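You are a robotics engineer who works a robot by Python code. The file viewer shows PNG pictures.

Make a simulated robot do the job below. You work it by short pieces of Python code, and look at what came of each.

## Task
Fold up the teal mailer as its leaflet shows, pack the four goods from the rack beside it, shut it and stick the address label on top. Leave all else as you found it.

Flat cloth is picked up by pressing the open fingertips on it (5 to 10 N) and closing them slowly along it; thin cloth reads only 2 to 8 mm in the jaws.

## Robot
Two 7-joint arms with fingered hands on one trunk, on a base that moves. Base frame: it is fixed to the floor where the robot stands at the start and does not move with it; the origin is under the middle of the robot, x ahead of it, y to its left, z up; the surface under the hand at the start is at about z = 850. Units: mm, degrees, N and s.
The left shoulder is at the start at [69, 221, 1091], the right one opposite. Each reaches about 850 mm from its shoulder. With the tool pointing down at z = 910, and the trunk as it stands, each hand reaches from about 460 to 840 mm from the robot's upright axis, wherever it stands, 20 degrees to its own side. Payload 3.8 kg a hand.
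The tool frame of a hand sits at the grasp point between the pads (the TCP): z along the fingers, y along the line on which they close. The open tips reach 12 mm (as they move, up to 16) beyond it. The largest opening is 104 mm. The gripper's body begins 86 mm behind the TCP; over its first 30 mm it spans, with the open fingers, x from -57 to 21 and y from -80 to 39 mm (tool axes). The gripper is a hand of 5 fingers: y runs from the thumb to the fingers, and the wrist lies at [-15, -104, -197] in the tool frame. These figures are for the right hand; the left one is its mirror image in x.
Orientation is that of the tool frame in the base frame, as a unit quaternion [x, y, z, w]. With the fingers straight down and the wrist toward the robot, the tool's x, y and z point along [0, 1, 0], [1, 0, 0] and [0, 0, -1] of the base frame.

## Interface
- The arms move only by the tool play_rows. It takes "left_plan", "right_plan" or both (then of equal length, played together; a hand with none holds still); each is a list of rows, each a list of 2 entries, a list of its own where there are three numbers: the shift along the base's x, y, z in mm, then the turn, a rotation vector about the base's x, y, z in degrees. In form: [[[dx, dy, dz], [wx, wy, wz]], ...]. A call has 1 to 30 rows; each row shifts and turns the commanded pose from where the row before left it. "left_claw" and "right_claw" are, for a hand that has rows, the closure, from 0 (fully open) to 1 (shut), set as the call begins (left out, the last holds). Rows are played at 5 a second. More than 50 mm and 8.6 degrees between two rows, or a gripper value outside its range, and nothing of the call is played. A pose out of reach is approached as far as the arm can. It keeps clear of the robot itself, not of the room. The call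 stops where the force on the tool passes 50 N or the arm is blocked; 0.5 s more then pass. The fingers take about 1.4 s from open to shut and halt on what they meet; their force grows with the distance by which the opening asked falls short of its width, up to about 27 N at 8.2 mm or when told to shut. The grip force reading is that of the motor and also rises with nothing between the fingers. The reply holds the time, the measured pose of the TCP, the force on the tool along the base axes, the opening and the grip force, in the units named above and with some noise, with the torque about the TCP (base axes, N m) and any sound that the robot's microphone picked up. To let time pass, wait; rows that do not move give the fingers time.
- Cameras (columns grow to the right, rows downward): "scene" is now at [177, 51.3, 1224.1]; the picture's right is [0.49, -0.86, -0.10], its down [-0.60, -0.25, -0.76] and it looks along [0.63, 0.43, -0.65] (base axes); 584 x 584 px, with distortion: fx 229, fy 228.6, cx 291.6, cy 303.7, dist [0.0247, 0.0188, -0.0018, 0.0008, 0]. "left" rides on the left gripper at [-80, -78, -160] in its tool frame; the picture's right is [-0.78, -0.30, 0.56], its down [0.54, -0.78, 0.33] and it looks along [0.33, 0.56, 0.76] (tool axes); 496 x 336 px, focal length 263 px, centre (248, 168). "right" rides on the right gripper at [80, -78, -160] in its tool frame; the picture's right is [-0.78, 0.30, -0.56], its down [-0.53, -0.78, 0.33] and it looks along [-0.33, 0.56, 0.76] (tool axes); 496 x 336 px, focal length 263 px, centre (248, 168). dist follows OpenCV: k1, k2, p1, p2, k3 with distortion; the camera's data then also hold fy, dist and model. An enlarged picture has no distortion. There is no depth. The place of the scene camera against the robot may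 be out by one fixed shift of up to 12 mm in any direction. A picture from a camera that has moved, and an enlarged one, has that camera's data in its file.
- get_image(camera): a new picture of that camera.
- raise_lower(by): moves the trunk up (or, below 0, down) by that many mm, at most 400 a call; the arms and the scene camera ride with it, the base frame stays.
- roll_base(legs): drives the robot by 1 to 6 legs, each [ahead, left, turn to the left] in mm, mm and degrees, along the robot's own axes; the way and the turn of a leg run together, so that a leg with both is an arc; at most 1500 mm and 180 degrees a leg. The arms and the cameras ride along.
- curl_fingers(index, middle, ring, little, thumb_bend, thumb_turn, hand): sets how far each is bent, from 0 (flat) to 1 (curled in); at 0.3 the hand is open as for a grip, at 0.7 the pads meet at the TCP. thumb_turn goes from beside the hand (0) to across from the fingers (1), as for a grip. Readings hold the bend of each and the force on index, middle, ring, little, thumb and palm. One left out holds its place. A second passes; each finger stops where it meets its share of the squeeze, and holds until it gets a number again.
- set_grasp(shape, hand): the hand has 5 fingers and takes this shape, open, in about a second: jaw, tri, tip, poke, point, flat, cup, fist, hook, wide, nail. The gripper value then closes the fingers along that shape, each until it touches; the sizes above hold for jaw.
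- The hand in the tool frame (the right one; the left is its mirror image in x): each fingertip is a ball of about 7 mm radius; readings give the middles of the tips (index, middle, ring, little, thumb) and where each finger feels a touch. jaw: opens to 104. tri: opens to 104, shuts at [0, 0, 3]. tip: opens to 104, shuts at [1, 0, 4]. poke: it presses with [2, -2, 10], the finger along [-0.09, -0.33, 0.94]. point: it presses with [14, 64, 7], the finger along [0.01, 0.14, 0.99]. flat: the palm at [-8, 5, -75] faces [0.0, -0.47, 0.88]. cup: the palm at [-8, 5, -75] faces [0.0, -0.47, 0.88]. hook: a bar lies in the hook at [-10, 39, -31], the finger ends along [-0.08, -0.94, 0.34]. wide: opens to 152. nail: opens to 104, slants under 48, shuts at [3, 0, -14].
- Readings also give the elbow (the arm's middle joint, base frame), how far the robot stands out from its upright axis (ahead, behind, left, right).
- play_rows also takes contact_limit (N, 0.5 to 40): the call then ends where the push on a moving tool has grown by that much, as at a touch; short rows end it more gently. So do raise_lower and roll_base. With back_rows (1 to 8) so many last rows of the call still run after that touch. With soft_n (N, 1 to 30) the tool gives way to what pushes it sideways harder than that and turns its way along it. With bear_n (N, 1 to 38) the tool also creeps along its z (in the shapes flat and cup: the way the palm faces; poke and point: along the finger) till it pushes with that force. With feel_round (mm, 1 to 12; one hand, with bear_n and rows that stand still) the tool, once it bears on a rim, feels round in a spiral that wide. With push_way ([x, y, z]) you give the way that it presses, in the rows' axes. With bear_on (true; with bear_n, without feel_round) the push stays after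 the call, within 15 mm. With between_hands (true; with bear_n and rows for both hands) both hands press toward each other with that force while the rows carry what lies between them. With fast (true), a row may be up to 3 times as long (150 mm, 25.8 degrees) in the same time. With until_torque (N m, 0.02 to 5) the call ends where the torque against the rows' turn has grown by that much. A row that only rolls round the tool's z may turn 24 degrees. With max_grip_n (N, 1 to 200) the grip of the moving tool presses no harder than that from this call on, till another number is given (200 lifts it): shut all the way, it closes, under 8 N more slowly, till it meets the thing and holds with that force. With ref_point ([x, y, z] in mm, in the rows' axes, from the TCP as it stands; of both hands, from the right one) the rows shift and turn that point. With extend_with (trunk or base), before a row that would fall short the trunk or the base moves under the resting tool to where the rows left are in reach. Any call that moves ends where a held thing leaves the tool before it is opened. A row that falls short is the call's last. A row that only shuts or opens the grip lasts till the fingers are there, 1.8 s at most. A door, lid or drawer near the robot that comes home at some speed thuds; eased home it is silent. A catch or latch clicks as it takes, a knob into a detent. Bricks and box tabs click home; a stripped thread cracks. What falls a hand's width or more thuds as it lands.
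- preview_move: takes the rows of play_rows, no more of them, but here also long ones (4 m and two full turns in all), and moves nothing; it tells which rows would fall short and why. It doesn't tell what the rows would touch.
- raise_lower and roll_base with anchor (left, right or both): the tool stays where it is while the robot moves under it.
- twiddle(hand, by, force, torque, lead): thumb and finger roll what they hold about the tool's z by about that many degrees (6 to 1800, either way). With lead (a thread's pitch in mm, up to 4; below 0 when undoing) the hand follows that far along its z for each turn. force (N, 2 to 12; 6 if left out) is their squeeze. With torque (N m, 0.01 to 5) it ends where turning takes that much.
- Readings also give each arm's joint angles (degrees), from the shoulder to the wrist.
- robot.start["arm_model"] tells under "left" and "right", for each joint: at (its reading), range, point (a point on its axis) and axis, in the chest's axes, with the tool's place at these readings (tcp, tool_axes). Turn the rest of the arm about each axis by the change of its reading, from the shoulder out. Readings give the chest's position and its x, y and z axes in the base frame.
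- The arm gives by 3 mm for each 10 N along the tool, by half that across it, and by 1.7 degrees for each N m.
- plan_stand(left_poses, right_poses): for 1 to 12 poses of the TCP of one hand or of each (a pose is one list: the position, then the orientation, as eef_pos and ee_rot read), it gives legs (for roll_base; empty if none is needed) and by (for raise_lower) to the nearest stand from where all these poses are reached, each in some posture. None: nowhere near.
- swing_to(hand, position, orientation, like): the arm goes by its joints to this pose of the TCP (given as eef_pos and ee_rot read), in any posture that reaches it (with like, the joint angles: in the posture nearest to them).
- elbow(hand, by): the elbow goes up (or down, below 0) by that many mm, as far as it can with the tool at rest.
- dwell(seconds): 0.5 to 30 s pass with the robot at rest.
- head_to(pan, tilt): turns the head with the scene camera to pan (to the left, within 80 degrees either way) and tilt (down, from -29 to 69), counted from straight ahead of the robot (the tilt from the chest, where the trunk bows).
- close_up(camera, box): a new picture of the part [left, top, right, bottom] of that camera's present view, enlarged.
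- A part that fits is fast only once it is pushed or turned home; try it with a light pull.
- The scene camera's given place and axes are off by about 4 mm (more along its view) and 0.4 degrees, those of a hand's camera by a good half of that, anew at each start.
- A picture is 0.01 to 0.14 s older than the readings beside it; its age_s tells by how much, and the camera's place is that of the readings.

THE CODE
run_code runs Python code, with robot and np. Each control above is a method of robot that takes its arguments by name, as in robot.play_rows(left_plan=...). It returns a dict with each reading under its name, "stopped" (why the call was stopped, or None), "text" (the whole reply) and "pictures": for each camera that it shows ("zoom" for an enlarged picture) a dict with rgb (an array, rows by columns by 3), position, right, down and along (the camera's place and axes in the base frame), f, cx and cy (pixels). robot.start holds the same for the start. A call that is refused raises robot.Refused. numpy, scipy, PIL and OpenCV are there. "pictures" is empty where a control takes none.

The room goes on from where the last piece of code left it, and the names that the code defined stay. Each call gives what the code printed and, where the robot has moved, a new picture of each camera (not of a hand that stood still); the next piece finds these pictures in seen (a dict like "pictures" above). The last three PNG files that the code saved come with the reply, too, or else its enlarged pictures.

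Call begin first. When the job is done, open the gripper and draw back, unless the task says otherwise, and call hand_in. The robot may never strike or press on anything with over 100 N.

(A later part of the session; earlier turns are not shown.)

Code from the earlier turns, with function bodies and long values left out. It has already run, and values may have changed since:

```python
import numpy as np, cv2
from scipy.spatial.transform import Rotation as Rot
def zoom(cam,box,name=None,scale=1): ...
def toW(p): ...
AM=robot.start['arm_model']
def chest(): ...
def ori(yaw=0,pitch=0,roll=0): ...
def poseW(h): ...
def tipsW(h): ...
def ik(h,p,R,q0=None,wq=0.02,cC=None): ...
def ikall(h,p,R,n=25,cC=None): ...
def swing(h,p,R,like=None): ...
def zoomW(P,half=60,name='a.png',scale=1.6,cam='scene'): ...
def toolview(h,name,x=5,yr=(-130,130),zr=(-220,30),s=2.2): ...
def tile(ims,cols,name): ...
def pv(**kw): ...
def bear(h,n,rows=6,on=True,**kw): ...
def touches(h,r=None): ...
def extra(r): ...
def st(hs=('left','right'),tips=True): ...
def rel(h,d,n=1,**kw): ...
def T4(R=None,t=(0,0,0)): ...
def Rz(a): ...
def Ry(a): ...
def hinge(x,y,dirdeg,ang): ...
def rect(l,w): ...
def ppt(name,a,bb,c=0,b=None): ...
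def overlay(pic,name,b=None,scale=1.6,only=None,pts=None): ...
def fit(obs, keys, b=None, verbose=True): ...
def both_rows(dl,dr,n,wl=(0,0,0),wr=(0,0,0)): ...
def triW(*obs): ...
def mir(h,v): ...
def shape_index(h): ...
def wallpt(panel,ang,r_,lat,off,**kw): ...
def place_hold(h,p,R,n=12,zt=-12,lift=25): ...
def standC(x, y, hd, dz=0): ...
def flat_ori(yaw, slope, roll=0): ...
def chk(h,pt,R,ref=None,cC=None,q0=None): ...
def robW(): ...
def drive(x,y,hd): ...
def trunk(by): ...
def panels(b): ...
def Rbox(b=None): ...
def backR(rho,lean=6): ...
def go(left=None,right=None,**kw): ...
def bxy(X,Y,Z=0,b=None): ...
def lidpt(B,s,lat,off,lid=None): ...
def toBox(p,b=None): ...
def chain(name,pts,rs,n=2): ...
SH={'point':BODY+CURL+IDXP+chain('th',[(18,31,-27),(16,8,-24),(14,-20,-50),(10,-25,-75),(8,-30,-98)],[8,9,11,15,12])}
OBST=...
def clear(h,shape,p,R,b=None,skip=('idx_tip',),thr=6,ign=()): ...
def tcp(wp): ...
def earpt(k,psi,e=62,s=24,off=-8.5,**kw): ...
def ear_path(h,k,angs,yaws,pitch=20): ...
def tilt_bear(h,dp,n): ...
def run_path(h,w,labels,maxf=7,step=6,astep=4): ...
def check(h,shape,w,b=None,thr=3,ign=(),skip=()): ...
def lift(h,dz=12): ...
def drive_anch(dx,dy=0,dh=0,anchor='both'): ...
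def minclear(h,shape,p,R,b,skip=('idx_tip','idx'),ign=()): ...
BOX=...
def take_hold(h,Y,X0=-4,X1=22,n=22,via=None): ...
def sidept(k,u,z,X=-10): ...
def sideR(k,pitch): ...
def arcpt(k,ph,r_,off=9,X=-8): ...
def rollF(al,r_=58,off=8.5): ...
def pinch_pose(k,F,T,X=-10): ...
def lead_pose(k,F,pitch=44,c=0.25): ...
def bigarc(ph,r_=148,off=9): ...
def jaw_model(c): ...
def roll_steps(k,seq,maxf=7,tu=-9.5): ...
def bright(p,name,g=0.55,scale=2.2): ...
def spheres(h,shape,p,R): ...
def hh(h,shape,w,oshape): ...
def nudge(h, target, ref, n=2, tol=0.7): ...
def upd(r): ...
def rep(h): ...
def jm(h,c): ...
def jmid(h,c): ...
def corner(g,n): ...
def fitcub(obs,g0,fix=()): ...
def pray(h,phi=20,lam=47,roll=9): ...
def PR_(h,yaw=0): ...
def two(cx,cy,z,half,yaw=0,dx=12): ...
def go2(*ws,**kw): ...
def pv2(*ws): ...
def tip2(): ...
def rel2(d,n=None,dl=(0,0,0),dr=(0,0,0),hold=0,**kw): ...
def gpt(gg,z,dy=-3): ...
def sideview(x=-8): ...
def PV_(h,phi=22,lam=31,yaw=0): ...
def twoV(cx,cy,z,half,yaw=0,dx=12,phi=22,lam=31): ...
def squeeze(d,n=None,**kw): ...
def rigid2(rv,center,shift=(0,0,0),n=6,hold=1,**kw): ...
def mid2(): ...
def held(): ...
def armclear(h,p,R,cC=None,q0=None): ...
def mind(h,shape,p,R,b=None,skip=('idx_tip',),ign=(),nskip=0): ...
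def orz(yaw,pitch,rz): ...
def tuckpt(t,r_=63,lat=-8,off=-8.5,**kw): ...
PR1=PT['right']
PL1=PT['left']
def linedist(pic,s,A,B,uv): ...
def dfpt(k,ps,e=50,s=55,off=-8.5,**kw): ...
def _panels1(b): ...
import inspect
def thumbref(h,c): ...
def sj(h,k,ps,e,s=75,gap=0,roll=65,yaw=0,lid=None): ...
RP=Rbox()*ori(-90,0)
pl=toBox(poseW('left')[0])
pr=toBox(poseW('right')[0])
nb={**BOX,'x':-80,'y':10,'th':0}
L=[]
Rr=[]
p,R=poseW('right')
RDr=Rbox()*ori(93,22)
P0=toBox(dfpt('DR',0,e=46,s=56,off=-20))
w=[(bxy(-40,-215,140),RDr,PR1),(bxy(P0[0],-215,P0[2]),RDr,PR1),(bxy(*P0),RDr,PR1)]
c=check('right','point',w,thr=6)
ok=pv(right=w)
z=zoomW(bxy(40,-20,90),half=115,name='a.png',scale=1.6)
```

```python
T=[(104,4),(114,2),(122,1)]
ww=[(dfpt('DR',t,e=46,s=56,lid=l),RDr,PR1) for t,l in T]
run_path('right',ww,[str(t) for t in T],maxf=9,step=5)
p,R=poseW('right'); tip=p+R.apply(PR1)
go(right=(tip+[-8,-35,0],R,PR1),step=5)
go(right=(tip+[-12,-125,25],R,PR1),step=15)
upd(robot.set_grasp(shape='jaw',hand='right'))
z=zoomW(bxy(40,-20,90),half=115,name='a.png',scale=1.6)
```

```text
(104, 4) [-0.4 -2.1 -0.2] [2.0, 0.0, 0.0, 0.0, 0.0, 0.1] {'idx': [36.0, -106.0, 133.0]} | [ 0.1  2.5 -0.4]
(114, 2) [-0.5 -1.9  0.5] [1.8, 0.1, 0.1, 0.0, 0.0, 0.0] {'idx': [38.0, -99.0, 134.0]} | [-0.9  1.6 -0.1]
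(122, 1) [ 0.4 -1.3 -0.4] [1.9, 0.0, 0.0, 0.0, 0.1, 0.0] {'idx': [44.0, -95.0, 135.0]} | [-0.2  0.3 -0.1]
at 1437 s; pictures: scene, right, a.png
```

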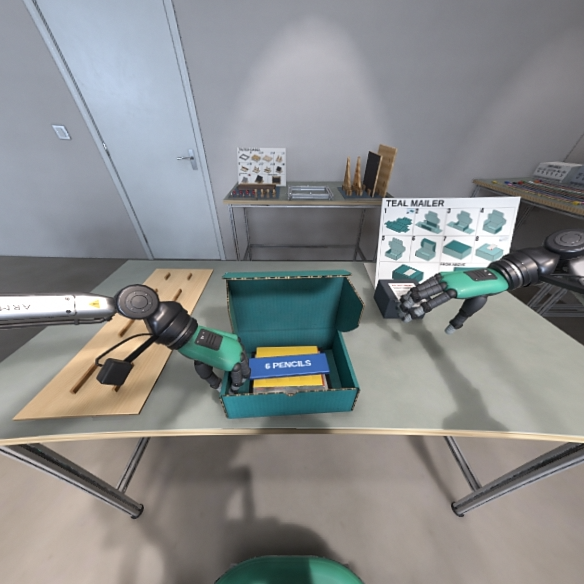

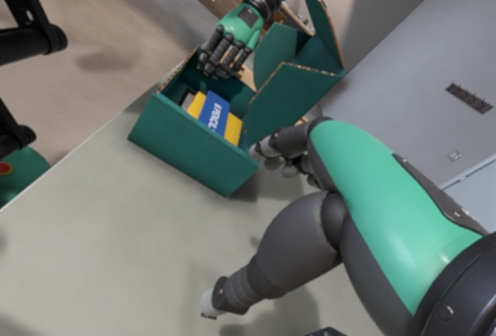

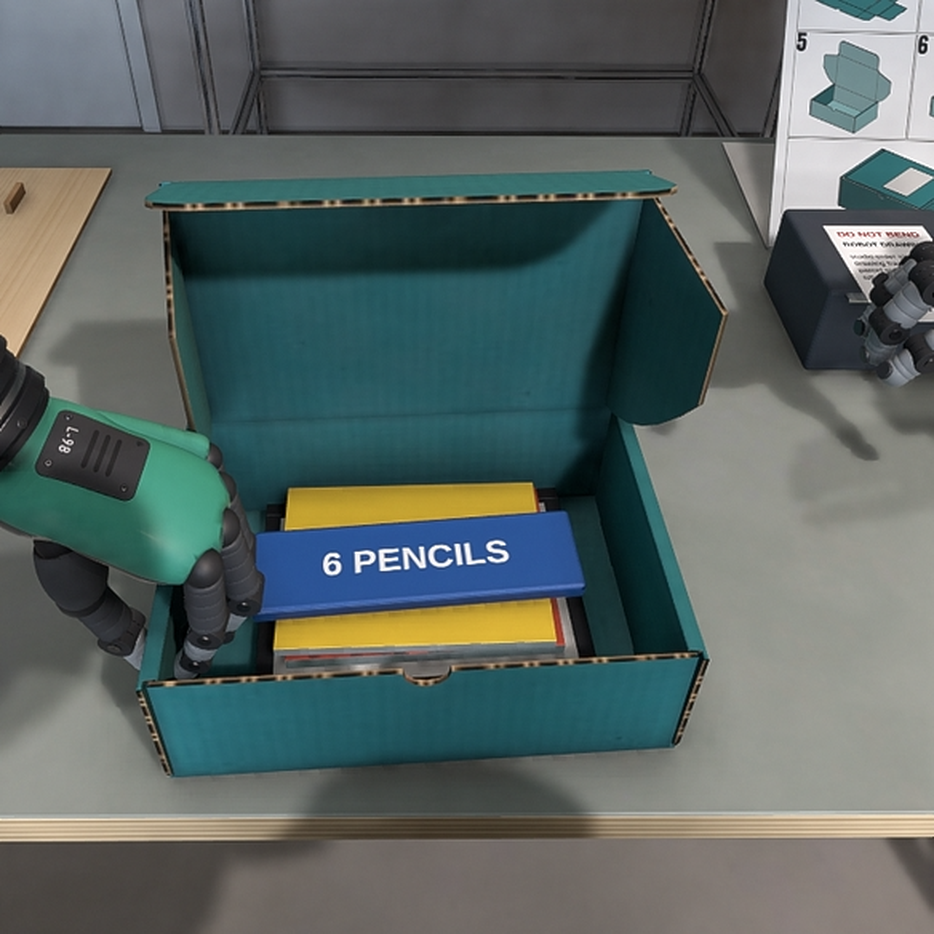

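```python
obs=[(z,1.6,[('F',0,-124,0,175,776),('F',0,124,0,671,747),('F',80.5,-124,1.5,148,684),('F',80.5,124,1.5,700,654),('lid',160.5,117,1.5,161,183),('lid',160.5,-117,1.5,650,171),('DL',71,-127,1.5,171,335),('DR',71,127,1.5,725,313),('DR',71,68,1.5,702,402),('tuck',77,94,0,168,206),('tuck',77,-94,0,652,191)])]
b=fit(obs,['x','y','th','lid','DL','DR','tuck'],{**BOX,'DR':70}); BOX.update(b)
wp,c=sj('right','DR',85,55,s=80,gap=6); print(c,toBox(wp[0]))
Pb=toBox(wp[0])
w=[(bxy(Pb[0],-215,Pb[2]),wp[1],wp[2]),(bxy(Pb[0],-165,Pb[2]),wp[1],wp[2])]
SH['j5']=jaw_model(0.5)
cc=check('right','j5',w,thr=6); ok=pv(right=w+[sj('right','DR',140,52,s=80)[0]])
if ok and all(v[0]>2 for v in cc.values()):
    go(right=w,right_claw=c,step=20); print([toBox(t).round().tolist() for t in tipsW('right')]); st('right',tips=False)
```

```text
{'x': -74.1, 'y': 15.9, 'th': 3.3, 'lid': 0.3, 'DL': 97.8, 'DR': 70.3, 'tuck': 64.9} res px [ 2.  0.  0.  1.  0. -1. -3.  0. -2.  4.  1.  1.  0.  0.  1. -2. -0.  2.  6. -1. -5.  0.]
0.49151641701435655 [  27.5 -130.8  161.7]
CHK 25 {}
PV 16 rows: every row is in reach
[[96.0, -160.0, 164.0], [97.0, -167.0, 150.0], [97.0, -178.0, 137.0], [99.0, -196.0, 128.0], [29.0, -164.0, 160.0]]
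t 1442.9 
  right p [  -1.7 -146.8  161.4] ypr [ 3.2  0.1 64.8] F [0.1 1.2 0.2] w 52.3 ff [0.0, 0.0, 0.0, 0.0, 0.0, 0.0] q [24, 53, -16, 106, 100, -45, 30]
at 1443 s; pictures: scene, right
```

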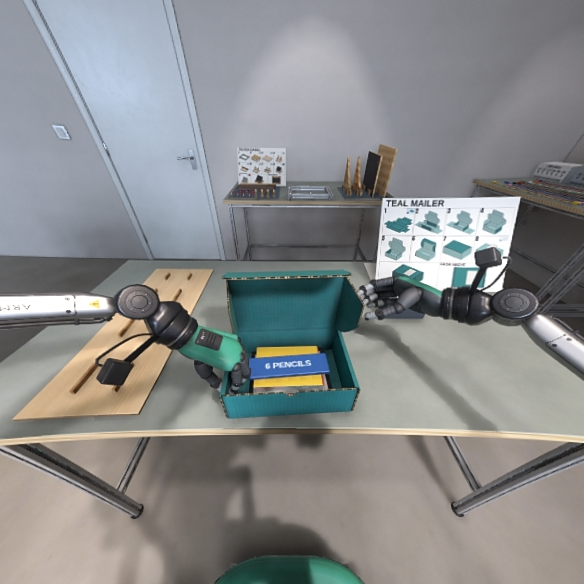

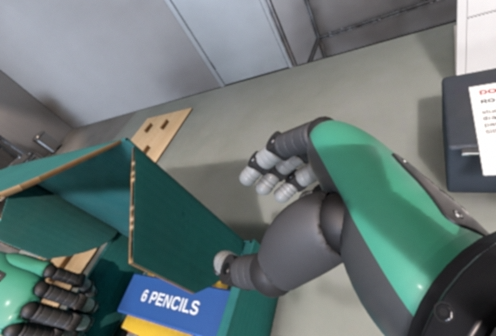

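```python
for ps,e,g in [(80,55,6),(92,55,6),(104,55,5),(114,54,3),(124,53,1),(133,52,0)]:
    wp,c=sj('right','DR',ps,e,s=80,gap=g)
    if ps<=114: c=0.49
    r=go(right=wp,right_claw=c,step=4,hold=1)
    print(ps,round(c,2),end=' '); rep('right')
    if sum(r['right_finger forces'])>16 or r['stopped']: break
print([toBox(t).round().tolist() for t in tipsW('right')])
z=zoomW(bxy(40,-30,100),half=100,name='a.png',scale=1.6)
overlay(z,'b.png',b={**BOX,'DR':133},scale=1.6)
```

```text
80 0.49 [ 0.6 -0.8 -0.1] w 52.5 [0.0, 0.1, 0.0, 0.1, 0.7, 0.0] {'thumb': [26.0, -126.0, 160.0]} | [-0.7  1.6  0.2]
92 0.49 [ 0.7 -0.5 -0.8] w 52.7 [0.0, 0.0, 0.0, 0.1, 1.0, 0.0] {'thumb': [24.0, -115.0, 158.0]} | [-1.5  1.8 -0.1]
104 0.49 [-0.1 -0.9 -0.2] w 52.3 [0.1, 0.1, 0.0, 0.1, 1.1, 0.1] {'thumb': [24.0, -104.0, 161.0]} | [-1.8  1.   0.1]
114 0.49 [ 0.1 -2.6 -0.2] w 52.6 [0.0, 0.0, 0.0, 0.0, 1.7, 0.0] {'thumb': [24.0, -96.0, 160.0]} | [-1.6  0.4  0. ]
124 0.59 [ 0.2 -1.5  0.6] w 44.5 [0.0, 0.0, 0.1, 0.0, 1.1, 0.0] {'thumb': [31.0, -89.0, 160.0]} | [-0.5 -0.   0.6]
133 0.65 [ 0.5 -1.7  1.2] w 35.5 [1.7, 0.7, 0.5, 0.1, 2.6, 0.1] {'idx': [83.0, -86.0, 166.0], 'mid': [83.0, -93.0, 151.0], 'ring': [83.0, -103.0, 136.0], 'thumb': [44.0, -84.0, 161.0]} | [-0.4  0.7 -0.2]
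[[88.0, -85.0, 166.0], [89.0, -93.0, 150.0], [90.0, -102.0, 138.0], [87.0, -120.0, 128.0], [40.0, -88.0, 160.0]]
at 1451 s; pictures: scene, right, a.png, b.png
```

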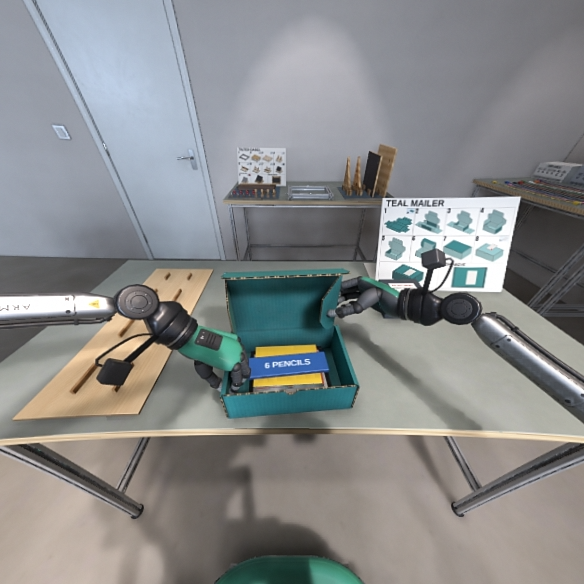

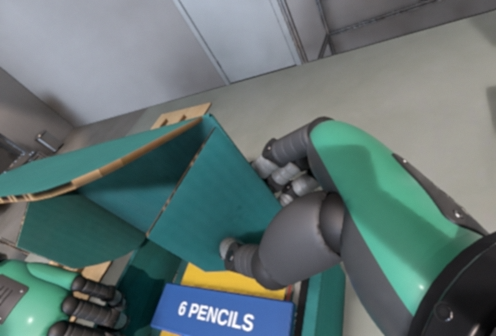

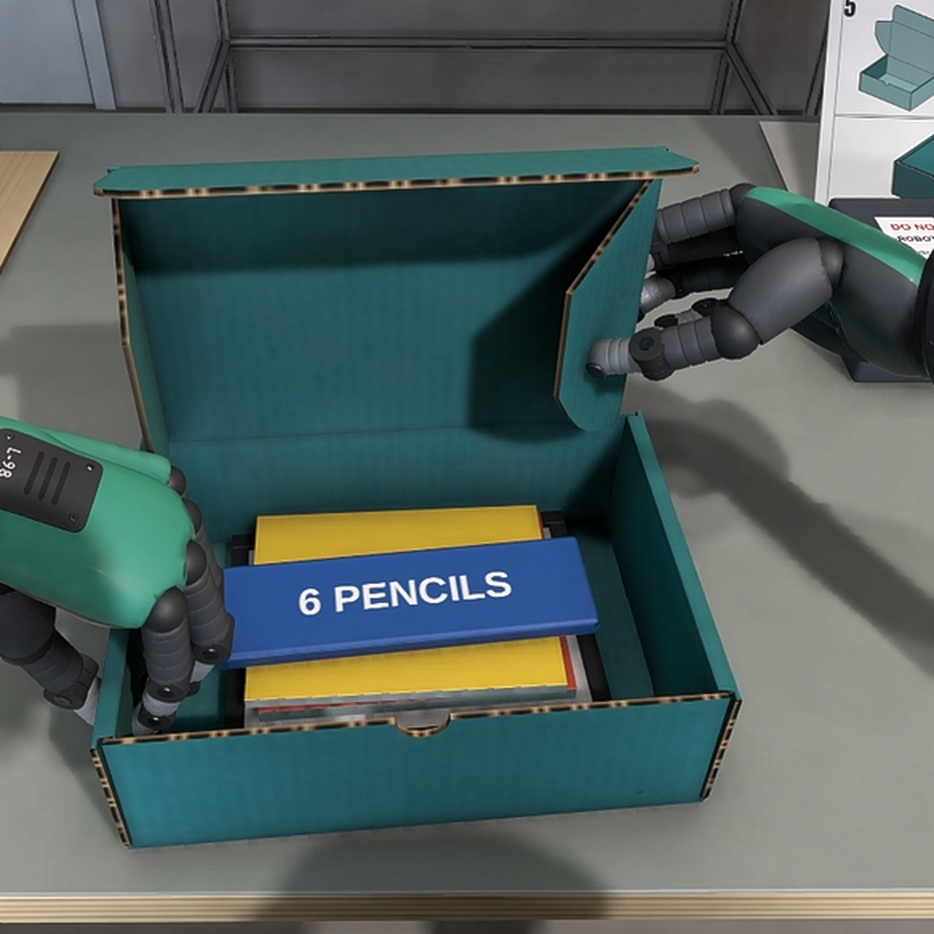

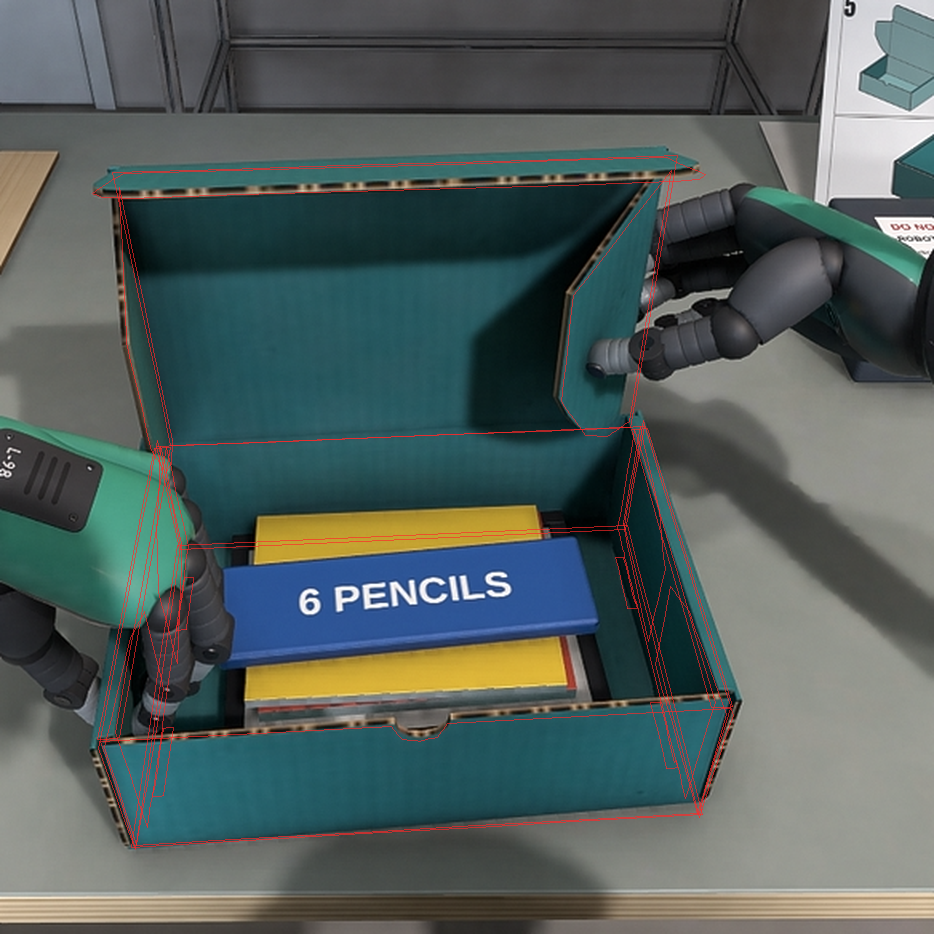

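```python
obs=[(z,1.6,[('F',0,-124,0,132,847),('F',0,124,0,699,801),('F',80.5,-124,1.5,102,740),('F',80.5,124,1.5,731,694),('lid',160.5,117,1.5,109,170),('lid',160.5,-117,1.5,667,148),('DR',71,127,1.5,568,291),('DR',71,68,1.5,556,397)])]
b=fit(obs,['x','y','th','lid','DR'],{**BOX,'DR':130})
d=float(np.clip((136-b['DR'])*1.1,0,9)); print(d)
r=rel('right',Rbox().apply([d/6,d,0]),n=4); rep('right')
zc=zoomW(bxy(40,-30,100),half=100,name='c.png',scale=1.6)
BOX.update({k:b[k] for k in ['x','y','th','lid']})
r=rel('right',Rbox().apply([0,-24,0]),n=5,right_claw=0.55); rep('right')
r=rel('right',Rbox().apply([2,-70,0]),n=7); rep('right')
z=zoomW(bxy(40,0,90),half=110,name='a.png',scale=1.6)
```

```text
{'x': -70.7, 'y': 17.1, 'th': 4.5, 'lid': 0.4, 'DR': 132.5} res px [ 4. -0. -1.  2.  1. -0. -4.  1. -3.  2.  1.  1.  1. -2.  1. -2.]
3.8004699572616407
[ 1.3 -2.4  0. ] w 33.3 [0.4, 0.8, 0.7, 0.0, 2.1, 0.1] {'idx': [80.0, -84.0, 169.0], 'mid': [81.0, -91.0, 153.0], 'ring': [82.0, -101.0, 139.0], 'thumb': [42.0, -82.0, 162.0]} | [-2.   2.3 -1.1]
[ 0.  -0.4 -0.6] w 48.8 [0.1, 0.1, 0.0, 0.1, 0.6, 0.0] {'thumb': [22.0, -100.0, 161.0]} | [ 0.6  1.4 -0.5]
[-0.7 -0.2 -0.1] w 47.3 [0.0, 0.0, 0.0, 0.1, 0.0, 0.0] {} | [-0.2  0.8  0.3]
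at 1456 s; pictures: scene, right, c.png, a.png
```

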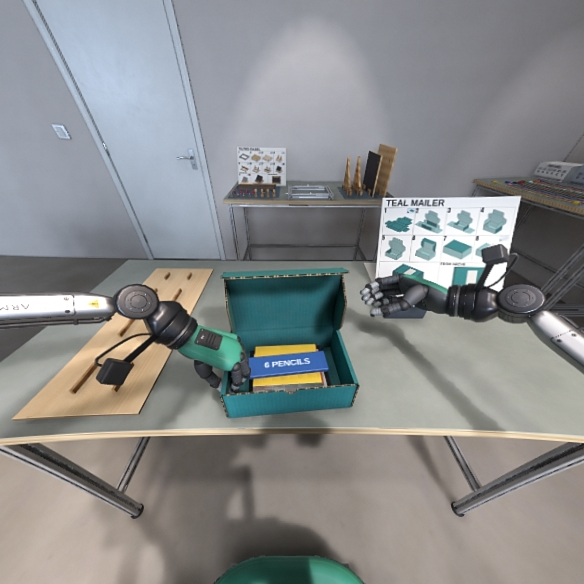

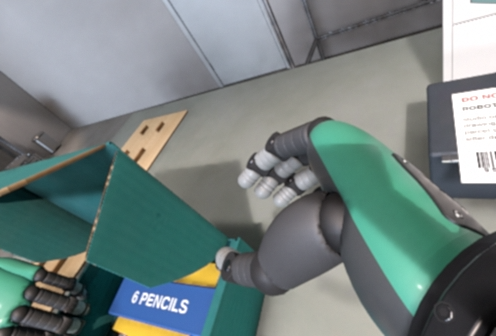

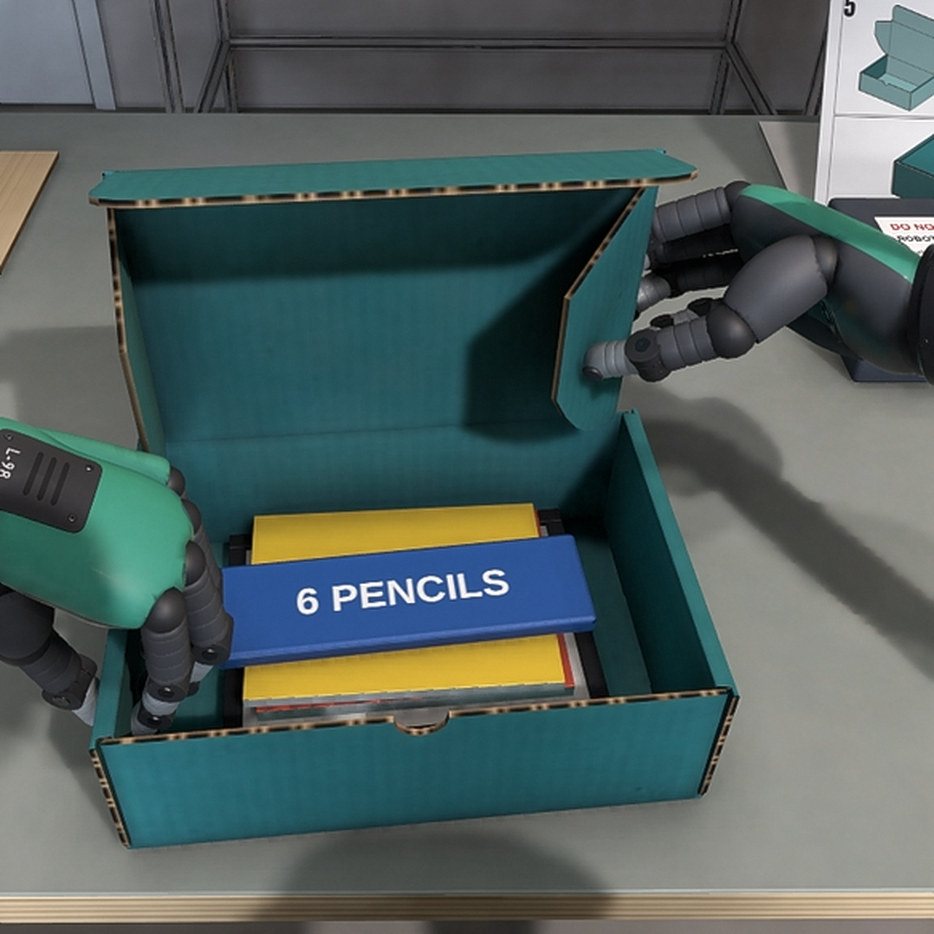

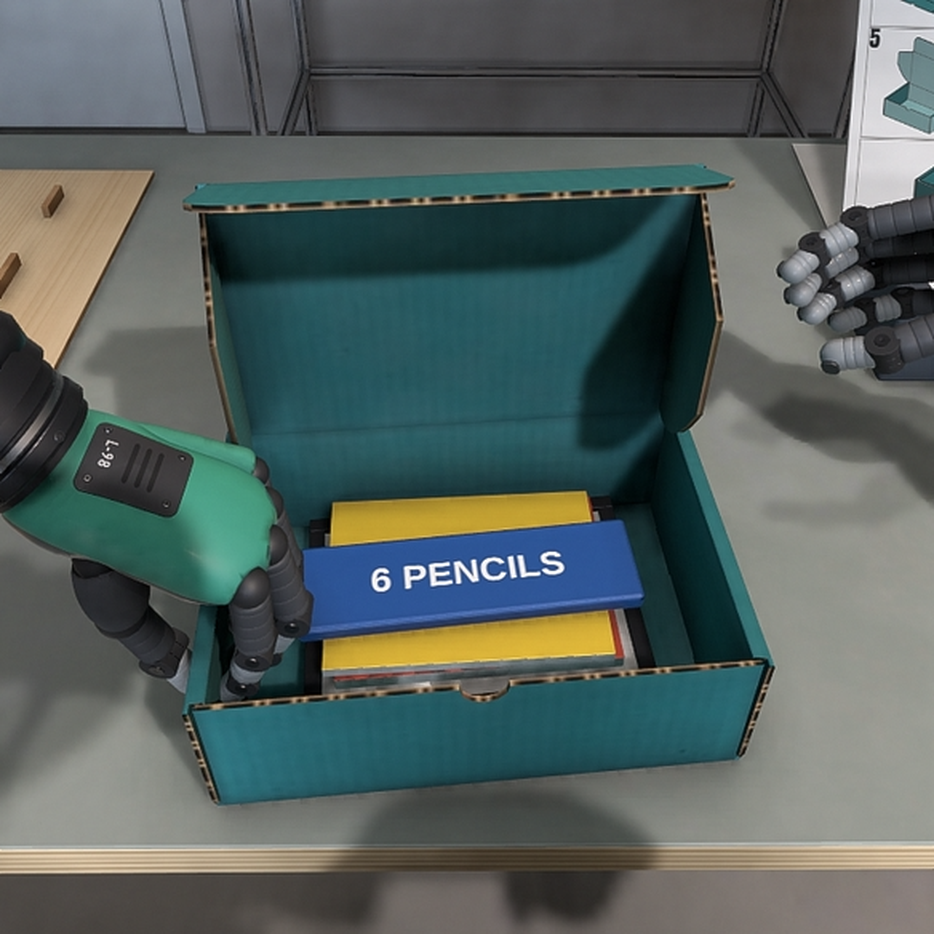

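```python
obs=[(z,1.6,[('F',0,-124,0,221,803),('F',0,124,0,736,758),('F',80.5,-124,1.5,192,708),('F',80.5,124,1.5,766,661),('lid',160.5,117,1.5,197,186),('lid',160.5,-117,1.5,704,165),('DL',71,-127,1.5,213,345),('DR',71,127,1.5,720,318),('DR',71,68,1.5,701,413),('tuck',77,94,0,206,207),('tuck',77,-94,0,709,185)])]
b=fit(obs,['x','y','th','lid','DL','DR','tuck'],{**BOX,'DR':93}); BOX.update(b)
overlay(z,'b.png',scale=1.6)
zoom('scene',[378,225,520,300],'a.png',1.7)
print(OBST)
st()
```

```text
{'x': -69.9, 'y': 18.0, 'th': 5.0, 'lid': 0.6, 'DL': 98.5, 'DR': 94.6, 'tuck': 64.3} res px [ 3.  1. -1.  2.  2. -2. -4.  1. -3.  4.  1.  2. -0. -1.  0. -1. -0.  1.  7. -0. -5. -1.]
{'disp': ((135, -392, 0), (243, -268, 76)), 'label': ((102, -371, 70), (140, -288, 78)), 'rack': ((-160, 312, 0), (425, 536, 21)), 'table': ((-180, -760, -22), (480, 760, 0))}
t 1455.8 
  left p [-135.4  132.2   60.8] ypr [-90.2   0.1  -0.4] F [-0.2  0.8  0.3] w 3.3 ff [8.6, 1.4, 0.9, 0.5, 12.1, 0.0] q [114, 60, -124, 117, -59, 43, 126]
     idx [-141.   124.5   56.5] mid [-124.8  123.9   57. ] ring [-107.1  125.7   61. ] lit [-92.3 126.7  71.8] thumb [-135.8  144.1   57.8] touch {'idx': [-140.7, 128.2, 56.5], 'mid': [-126.0, 129.6, 57.2], 'ring': [-107.7, 131.0, 60.9], 'lit': [-93.4, 133.9, 73.2], 'thumb': [-135.8, 138.4, 57.2]}
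  right p [   6.4 -160.8  162. ] ypr [ 3.1  0.  65. ] F [-0.7 -0.2 -0.1] w 47.3 ff [0.0, 0.0, 0.0, 0.1, 0.0, 0.0] q [25, 53, -16, 103, 102, -47, 27]
     idx [  35.3 -152.4  165.9] mid [  36.1 -160.   150.1] ring [  37.9 -170.   135.7] lit [  40.  -188.3  128.7] thumb [ -26.3 -159.7  160.2] touch {}
at 1456 s; pictures: b.png, a.png
```

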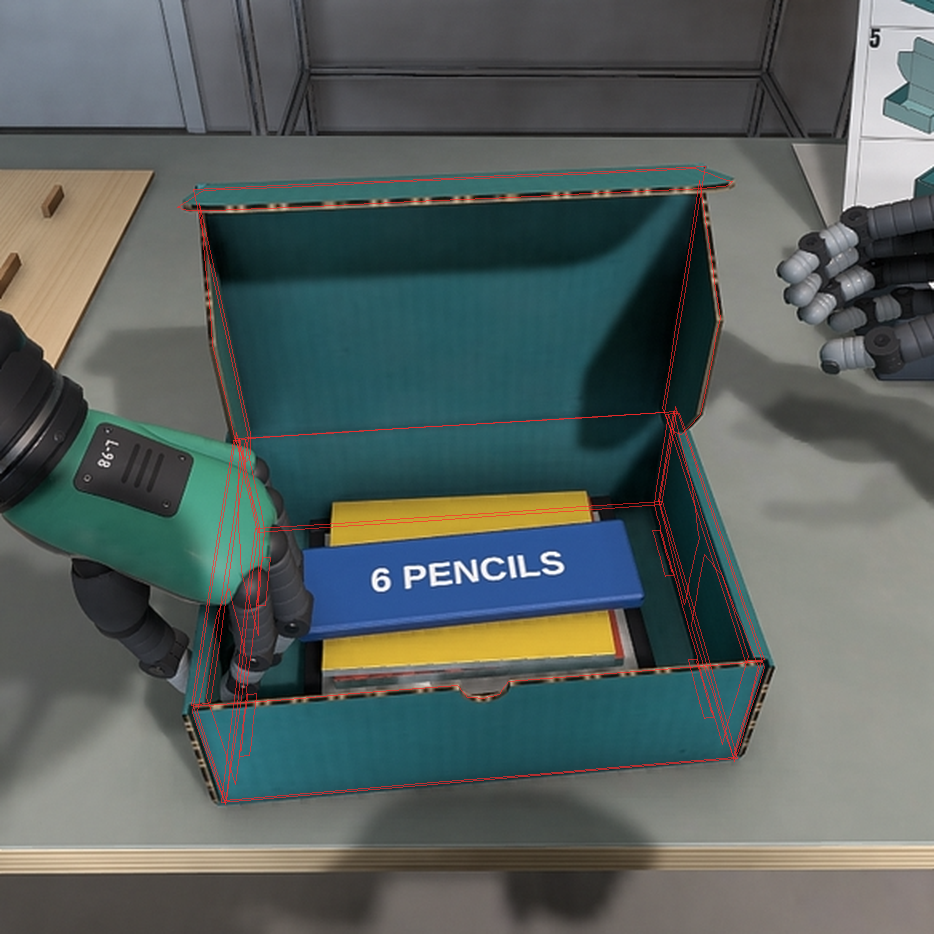

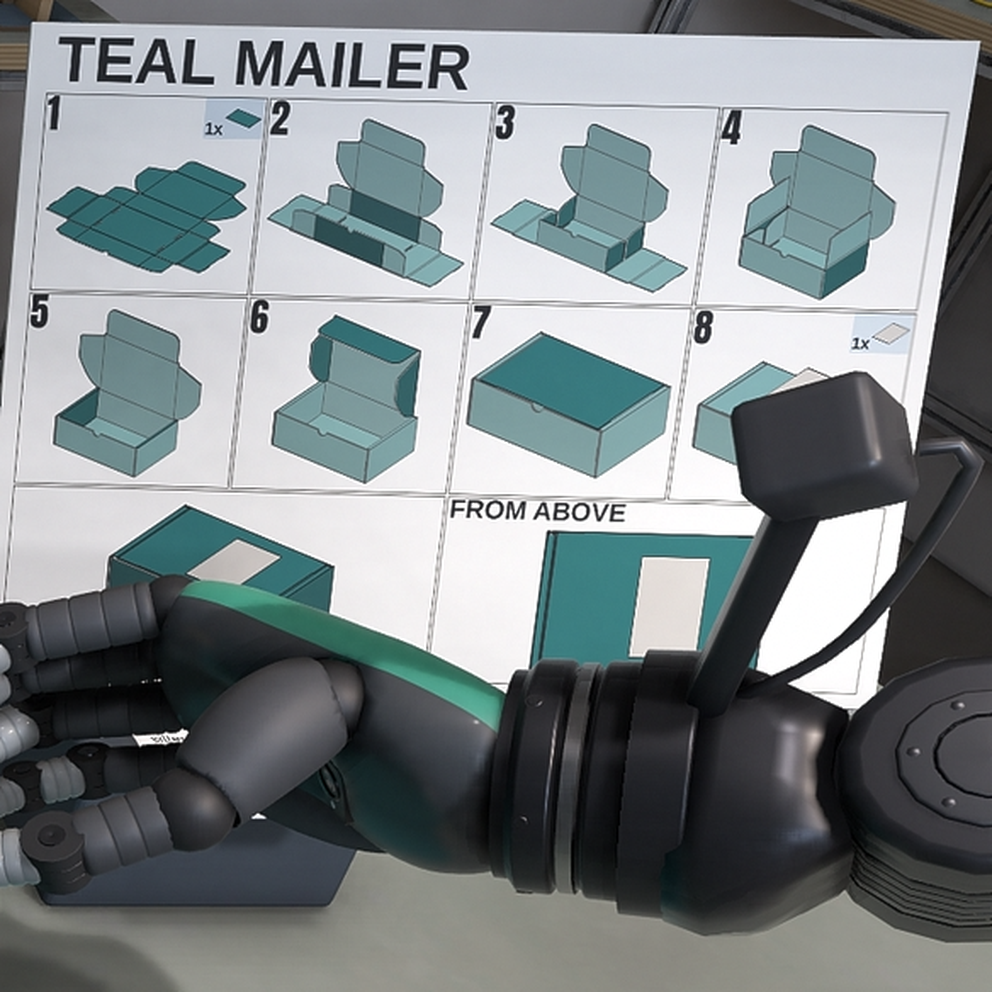

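```python
print(robW())
from scipy.optimize import least_squares
def fref(h,c): return np.array(mir(h,(0,59-52*c,3.5)),float)
def lidwp(h,lam,a,phi,c,lat=0,off=-7.5,yaw=0):
    P=ppt('lid',160.5-a,lat,off-1.5,{**BOX,'lid':lam})
    return (P,Rbox()*ori(yaw,phi),fref(h,c))
def thumb_rt(h,lam,a,phi,c):
    P,R,ref=lidwp(h,lam,a,phi,c); T=P+R.apply(thumbref(h,c)-ref)
    H=toBox(ppt('lid',160.5,0,0,{**BOX,'lid':lam})); Tb=toBox(T); d=Tb-H
    ang=np.degrees(np.arctan2(-d[0],d[2]))%360; L=np.hypot(d[0],d[2])
    return ang+np.degrees(np.arcsin(9.0/L))-lam, np.sqrt(L*L-81), Tb
def solve_jaw(h,lam,a,t,r):
    s=least_squares(lambda x:np.array(thumb_rt(h,lam,a,x[0],x[1])[:2])-[t,r],[20,0.4]); return s.x
for a in (30,40,50):
  for lam,t,r in [(55,66,50),(55,85,50),(56,107,48),(62,107,47),(68,106,46)]:
    x=solve_jaw('right',lam,a,t,r); print(a,lam,t,r,x.round(2),thumb_rt('right',lam,a,*x)[2].round())
print(toBox(ppt('lid',160.5,0,0,{**BOX,'lid':90})),toBox(ppt('lid',0,0,0)),toBox(ppt('F',80.5,0,0)),toBox(ppt('lid',100,0,-9,{**BOX,'lid':90})))
```

```text
(np.float64(-522.0306254716617), np.float64(6.704113020407438), np.float64(-0.01566055115777587))
30 55 66 50 [7.2 0.4] [-97.   0. 156.]
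30 55 85 50 [19.4  0.5] [-89.  -0. 142.]
30 56 107 48 [34.2  0.5] [-74.  -0. 128.]
30 62 107 47 [39.7  0.6] [-78.  -0. 113.]
30 68 106 46 [44.4  0.6] [-81.   0.  97.]
40 55 66 50 [2.7 0.3] [-97.   0. 156.]
40 55 85 50 [13.5  0.4] [-89.  -0. 142.]
40 56 107 48 [26.3  0.5] [-74.   0. 128.]
40 62 107 47 [31.6  0.5] [-78.   0. 113.]
40 68 106 46 [36.4  0.5] [-81.  -0.  97.]
50 55 66 50 [-1.1  0.2] [-97.   0. 156.]
50 55 85 50 [8.5 0.3] [-89.   0. 142.]
50 56 107 48 [19.4  0.4] [-74.  -0. 128.]
50 62 107 47 [24.8  0.5] [-78.  -0. 113.]
50 68 106 46 [29.6  0.5] [-81.  -0.  97.]
[-78.5  -0.   82. ] [82. -0. 82.] [-79.6   0.   82. ] [-18.  -0.  91.]
at 1456 s; pictures: none, as the robot has not moved
```

```python
print(chest()[0],toW(chest()[0]))
poses=[lidwp('right',0,22,-5,0),lidwp('right',25,26,0,0),lidwp('right',55,40,3,0.2),lidwp('right',62,40,32,0.5),lidwp('right',68,40,36,0.5),lidwp('right',90,25,36,0.2)]
RBk=Rbox()*ori(-100,25)
blk=(bxy(91,5,60),RBk,PL1)
for X in (-522,-560,-600):
    cC=standC(X,7,0,90); print('X',X)
    for wp in poses: print('  ',chk('right',*wp,cC=cC,q0=[50,40,-40,100,80,-75,-30]))
    print('  blk',chk('left',*blk,cC=cC,q0=[55,50,-46,87,-60,75,110]))
for lam in (0,20,50):
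    print(lam,clear('left','point',blk[0]-RBk.apply(PL1),RBk,b={**BOX,'lid':lam},thr=10))
print(AM['right']['range'])
```

```text
[  -6.7  368.4 1188.4] [-525.     9.1  338.4]
X -522
   [75, 14, -51, 104, 41, -112, 57] e=0 elbow [-206. -260.  248.] wrist [-123.   -2.  435.]
   [75, 21, -59, 121, 43, -112, 69] e=0 elbow [-214. -296.  249.] wrist [-198.   -8.  408.]
   [65, 24, -63, 131, 32, -112, 73] e=0 elbow [-237. -307.  205.] wrist [-243.  -12.  351.]
   [27, 21, -62, 139, -30, -92, 53] e=0 elbow [-369. -296.   77.] wrist [-311.  -18.  244.]
   [23, 24, -64, 138, -38, -86, 57] e=0 elbow [-388. -308.   74.] wrist [-323.  -19.  217.]
   [18, 30, -73, 137, -48, -84, 67] e=0 elbow [-417. -336.   76.] wrist [-363.  -23.  163.]
  blk [61, 27, -52, 55, -64, 78, 94] e=0 elbow [-249.  340.  198.] wrist [ 70. 263. 168.]
X -560
   [74, 10, -49, 95, 38, -109, 50] e=0 elbow [-242. -245.  248.] wrist [-123.   -2.  435.]
   [69, 16, -52, 114, 35, -112, 59] e=0 elbow [-256. -273.  222.] wrist [-198.   -8.  408.]
   [55, 17, -53, 124, 22, -112, 58] e=0 elbow [-291. -279.  164.] wrist [-243.  -12.  351.]
   [28, 20, -56, 133, -26, -87, 51] e=0 elbow [-399. -289.   79.] wrist [-311.  -18.  244.]
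   [23, 22, -58, 133, -33, -81, 54] e=0 elbow [-421. -298.   72.] wrist [-323.  -19.  217.]
   [18, 28, -66, 133, -43, -79, 64] e=0 elbow [-453. -326.   72.] wrist [-363.  -23.  163.]
  blk [70, 16, -52, 30, -65, 84, 85] e=0 elbow [-253.  285.  228.] wrist [ 70. 263. 168.]
X -600
   [78, 9, -50, 85, 38, -103, 46] e=0 elbow [-277. -238.  264.] wrist [-123.   -2.  435.]
   [67, 12, -48, 106, 30, -109, 51] e=0 elbow [-296. -256.  215.] wrist [-198.   -8.  408.]
   [55, 15, -49, 117, 20, -108, 52] e=0 elbow [-330. -267.  161.] wrist [-243.  -12.  351.]
   [30, 17, -52, 127, -22, -82, 49] e=0 elbow [-428. -279.   82.] wrist [-311.  -18.  244.]
   [25, 19, -53, 127, -30, -76, 52] e=0 elbow [-451. -286.   72.] wrist [-323.  -19.  217.]
   [17, 24, -59, 128, -39, -73, 60] e=0 elbow [-489. -311.   68.] wrist [-363.  -23.  163.]
  blk [77, 8, -55, 11, -64, 85, 77] e=24 elbow [-277.  244.  260.] wrist [ 41. 261. 176.]
0 ['idx-B:1', 'idx-lid:4']
20 ['idx-B:1', 'idx-lid:4']
50 ['idx-B:1', 'idx-lid:5']
[[-66.0, 170.0], [-23.0, 147.0], [-147.0, 147.0], [2.0, 144.0], [-164.0, 164.0], [-115.0, 115.0], [-172.0, 172.0]]
at 1456 s; pictures: none, as the robot has not moved
```

```python
def lidwp(h,lam,a,phi,c,lat=0,off=-8.8,yaw=0,roll=0):
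    P=ppt('lid',160.5-a,lat,off,{**BOX,'lid':lam})
    return (P,Rbox()*ori(yaw,phi)*Rot.from_euler('y',roll if h=='right' else -roll,degrees=True),jmid(h,c))
print(toBox(tcp(lidwp('right',55,40,3,0.2,roll=12))) if 0 else '', lidwp('right',55,40,3,0.2,roll=12)[1].apply([0,0,1]))
for X,Y,dz,roll in [(-522,7,160,12),(-522,70,160,12),(-522,70,120,12),(-522,70,160,0)]:
    cC=standC(X,Y,0,dz); print(X,Y,dz,roll)
    poses=[lidwp('right',0,15,0,0,roll=roll),lidwp('right',25,22,5,0,roll=roll),lidwp('right',55,35,5,0.2,roll=roll),lidwp('right',62,35,35,0.5,roll=roll),lidwp('right',68,35,40,0.5,roll=roll),lidwp('right',90,25,36,0.2,roll=roll)]
    for wp in poses: print('  ',chk('right',*wp,cC=cC,q0=[50,40,-40,100,80,-75,-30]))
    print('  blk',chk('left',*blk,cC=cC,q0=[55,50,-46,87,-60,75,110]))
```

```text
[ 0.   0.2 -1. ]
-522 7 160 12
   [50, 15, -44, 109, 29, -97, 54] e=0 elbow [-274. -270.  238.] wrist [-138.  -34.  424.]
   [38, 17, -45, 125, 17, -99, 55] e=0 elbow [-319. -280.  192.] wrist [-214.  -41.  392.]
   [26, 19, -46, 131, 9, -95, 54] e=0 elbow [-370. -290.  160.] wrist [-250.  -44.  343.]
   [-33, -20, -29, 132, -17, -33, -5] e=0 elbow [-634. -101.  170.] wrist [-315.  -49.  230.]
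   [-37, -20, -27, 129, -8, -22, -14] e=0 elbow [-652. -102.  180.] wrist [-327.  -51.  199.]
   [-4, 31, -57, 127, -51, -53, 77] e=0 elbow [-512. -343.  145.] wrist [-357.  -53.  159.]
  blk [64, 8, -53, 11, -65, 84, 71] e=2 elbow [-237.  245.  295.] wrist [ 67. 262. 169.]
-522 70 160 12
   [47, 25, -39, 114, 35, -95, 50] e=0 elbow [-293. -256.  236.] wrist [-138.  -34.  424.]
   [33, 27, -36, 131, 24, -96, 51] e=0 elbow [-345. -267.  193.] wrist [-214.  -41.  392.]
   [19, 28, -36, 137, 16, -92, 50] e=0 elbow [-402. -274.  163.] wrist [-250.  -44.  343.]
   [-32, -15, -19, 138, 0, -37, -13] e=0 elbow [-636.  -64.  160.] wrist [-315.  -49.  230.]
   [-38, -19, -16, 135, 15, -27, -32] e=0 elbow [-656.  -47.  178.] wrist [-327.  -51.  199.]
   [-45, -17, -15, 132, 24, -22, -39] e=0 elbow [-685.  -57.  195.] wrist [-357.  -53.  159.]
  blk [64, 2, -53, 12, -66, 79, 74] e=2 elbow [-236.  279.  295.] wrist [ 68. 263. 169.]
-522 70 120 12
   [55, 24, -38, 117, 39, -101, 53] e=0 elbow [-264. -254.  214.] wrist [-138.  -34.  424.]
   [42, 26, -35, 133, 29, -104, 54] e=0 elbow [-307. -263.  169.] wrist [-214.  -41.  392.]
   [28, 28, -35, 141, 20, -100, 52] e=0 elbow [-362. -271.  133.] wrist [-250.  -44.  343.]
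   [-27, -13, -23, 141, -9, -42, -5] e=18 elbow [-612.  -73.  110.] wrist [-303.  -41.  219.]
   [-37, -20, -20, 141, 8, -31, -27] e=8 elbow [-648.  -42.  143.] wrist [-323.  -47.  192.]
   [-47, -18, -19, 141, 16, -26, -34] e=0 elbow [-686.  -51.  170.] wrist [-357.  -53.  159.]
  blk [61, 16, -54, 44, -66, 74, 91] e=0 elbow [-242.  351.  226.] wrist [ 70. 263. 168.]
-522 70 160 0
   [53, 21, -46, 112, 29, -103, 48] e=0 elbow [-273. -238.  253.] wrist [-142.    8.  429.]
   [41, 24, -46, 128, 18, -105, 51] e=0 elbow [-314. -253.  211.] wrist [-218.    1.  398.]
   [29, 27, -47, 134, 9, -102, 51] e=0 elbow [-361. -264.  180.] wrist [-255.   -2.  348.]
   [2, 31, -50, 135, -37, -68, 58] e=0 elbow [-481. -282.  147.] wrist [-321.   -8.  235.]
   [6, 37, -58, 133, -47, -67, 71] e=0 elbow [-469. -307.  163.] wrist [-334.   -9.  203.]
   [6, 41, -67, 130, -50, -70, 80] e=0 elbow [-472. -323.  173.] wrist [-364.  -12.  164.]
  blk [64, 2, -53, 12, -66, 79, 74] e=2 elbow [-236.  279.  295.] wrist [ 68. 263. 169.]
at 1456 s; pictures: none, as the robot has not moved
```

```python
p,R=poseW('left')
go(left=(p,R),left_claw=0.72,max_grip_n=200,hold=4)
r=go(left=(p+[0,0,62],R),step=12); rep('left')
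r=go(left=(p+[-10,140,100],R),step=20); rep('left')
upd(robot.set_grasp(shape='point',hand='left'))
p,R=poseW('right'); go(right=(p+[-30,-40,40],R),step=20)
trunk(35)
st(tips=False); print(toW(chest()[0]))
z=zoomW(bxy(40,0,90),half=110,name='a.png',scale=1.6); overlay(z,'a.png',scale=1.6)
```

```text
[-0.5 -0.4  0. ] w 28.8 [0.1, 0.0, 0.0, 0.1, 0.1, 0.2] {} | [-0.3 -0.2 -0.5]
[0.5 0.7 0.1] w 28.8 [0.0, 0.1, 0.1, 0.0, 0.1, 0.1] {} | [0.2 0.3 0.4]
chest [-531.7    9.2  375.5]
t 1464.7 
  left p [-144.5  271.5  198.7] ypr [-90.2   0.2  -0.6] F [0.7 0.3 0.7] w 0.1 ff [0.0, 0.1, 0.1, 0.0, 0.1, 0.1] q [75, 82, -66, 112, -58, 78, 118]
  right p [ -22.1 -201.8  238.1] ypr [ 3.1  0.  64.8] F [0.6 0.4 0.5] w 47.3 ff [0.0, 0.0, 0.0, 0.0, 0.0, 0.0] q [17, 49, 2, 106, 99, -60, 30]
[-531.7    9.2  375.5]
at 1465 s; pictures: scene, right, left, a.png
```

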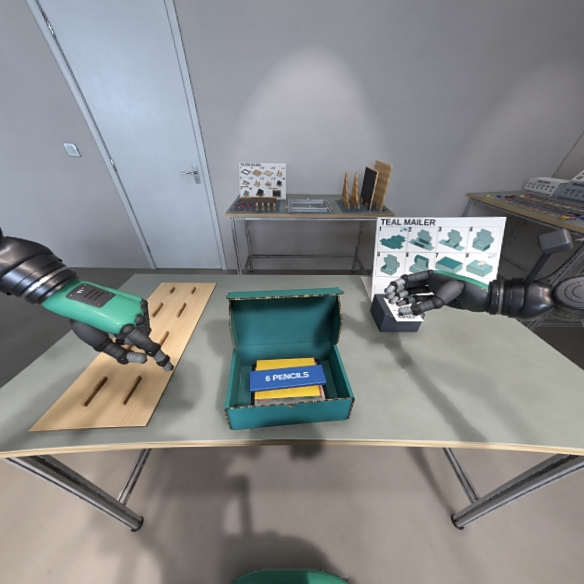

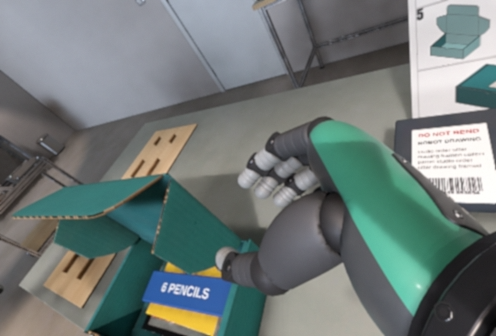

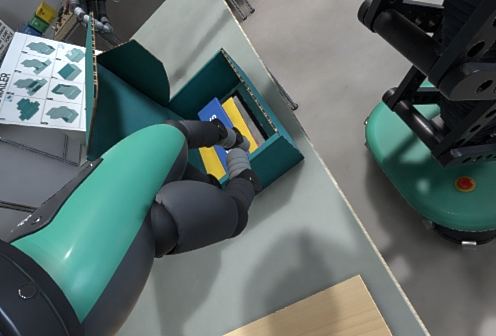

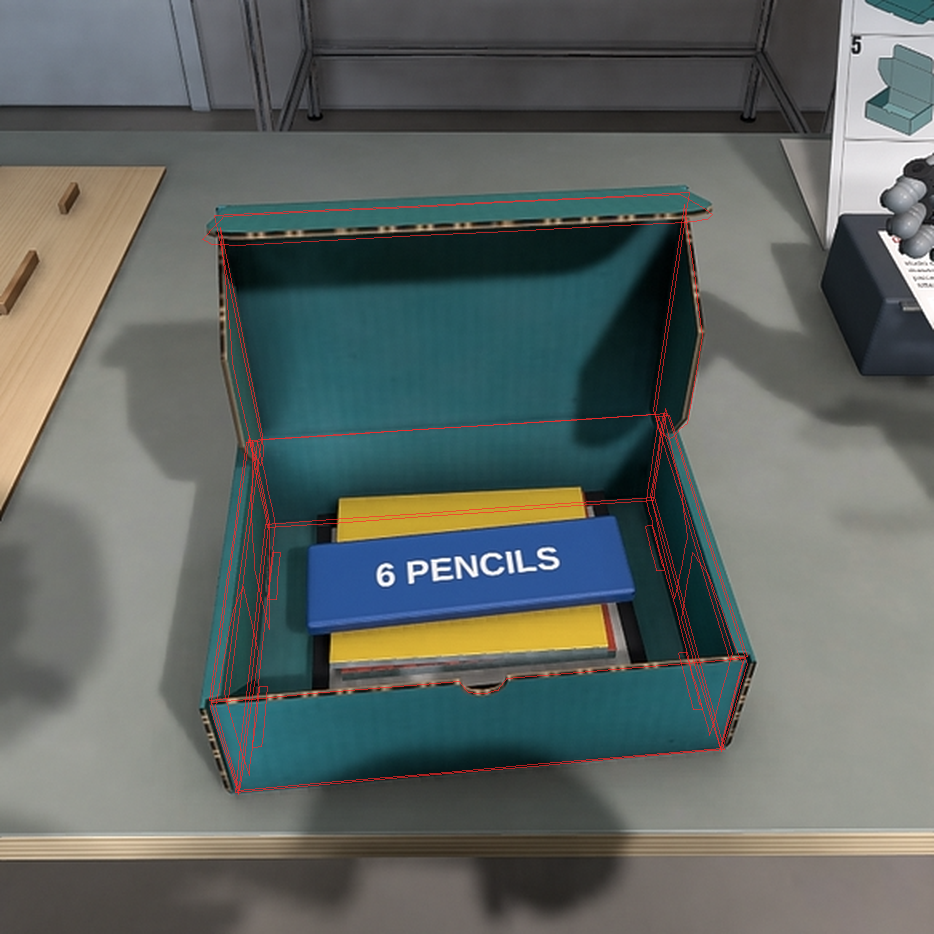

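```python
SH['j0']=jaw_model(0)
RO=12
def lw(lam,a,phi,c,off=-8.8,lat=-8): return lidwp('right',lam,a,phi,c,lat=lat,off=off,roll=RO)
w0=lw(0,14,-2,0,off=-15)
p,R=poseW('right')
app=[(bxy(60,-190,330),R),(w0[0]+[0,0,85],w0[1],w0[2]),w0]
check('right','j0',app,thr=8)
seq=[(0,14,-2),(12,15,-2),(25,18,0),(38,24,2),(48,30,3),(55,35,4)]
for lam,a,phi in seq:
    wp=lw(lam,a,phi,0); print(lam,clear('right','j0',wp[0]-wp[1].apply(wp[2]),wp[1],b={**BOX,'lid':lam},thr=8,skip=()))
pv(right=app+[lw(l,a,ph,0) for l,a,ph in seq]+[lw(56,35,25,.5),lw(68,35,40,.5),lw(90,25,36,.2)])
zoomW(bxy(0,110,10),half=32,name='c.png',scale=1.2); zoomW(bxy(0,-110,10),half=32,name='d.png',scale=1.2)
```

```text
CHK 33 {'lit_tip-lid': (7.0, 32), 'lit_tip-tuck': (8.0, 32)}
0 ['lit_tip-lid:-1', 'lit_tip-tuck:0']
12 ['mid_tip-lid:0', 'lit_tip-tuck:3']
25 ['mid_tip-lid:0', 'lit_tip-tuck:7']
38 ['mid_tip-lid:0']
48 ['mid_tip-lid:0']
55 ['mid_tip-lid:0']
PV 25 rows: every row is in reach
at 1465 s; pictures: scene, c.png, d.png
```

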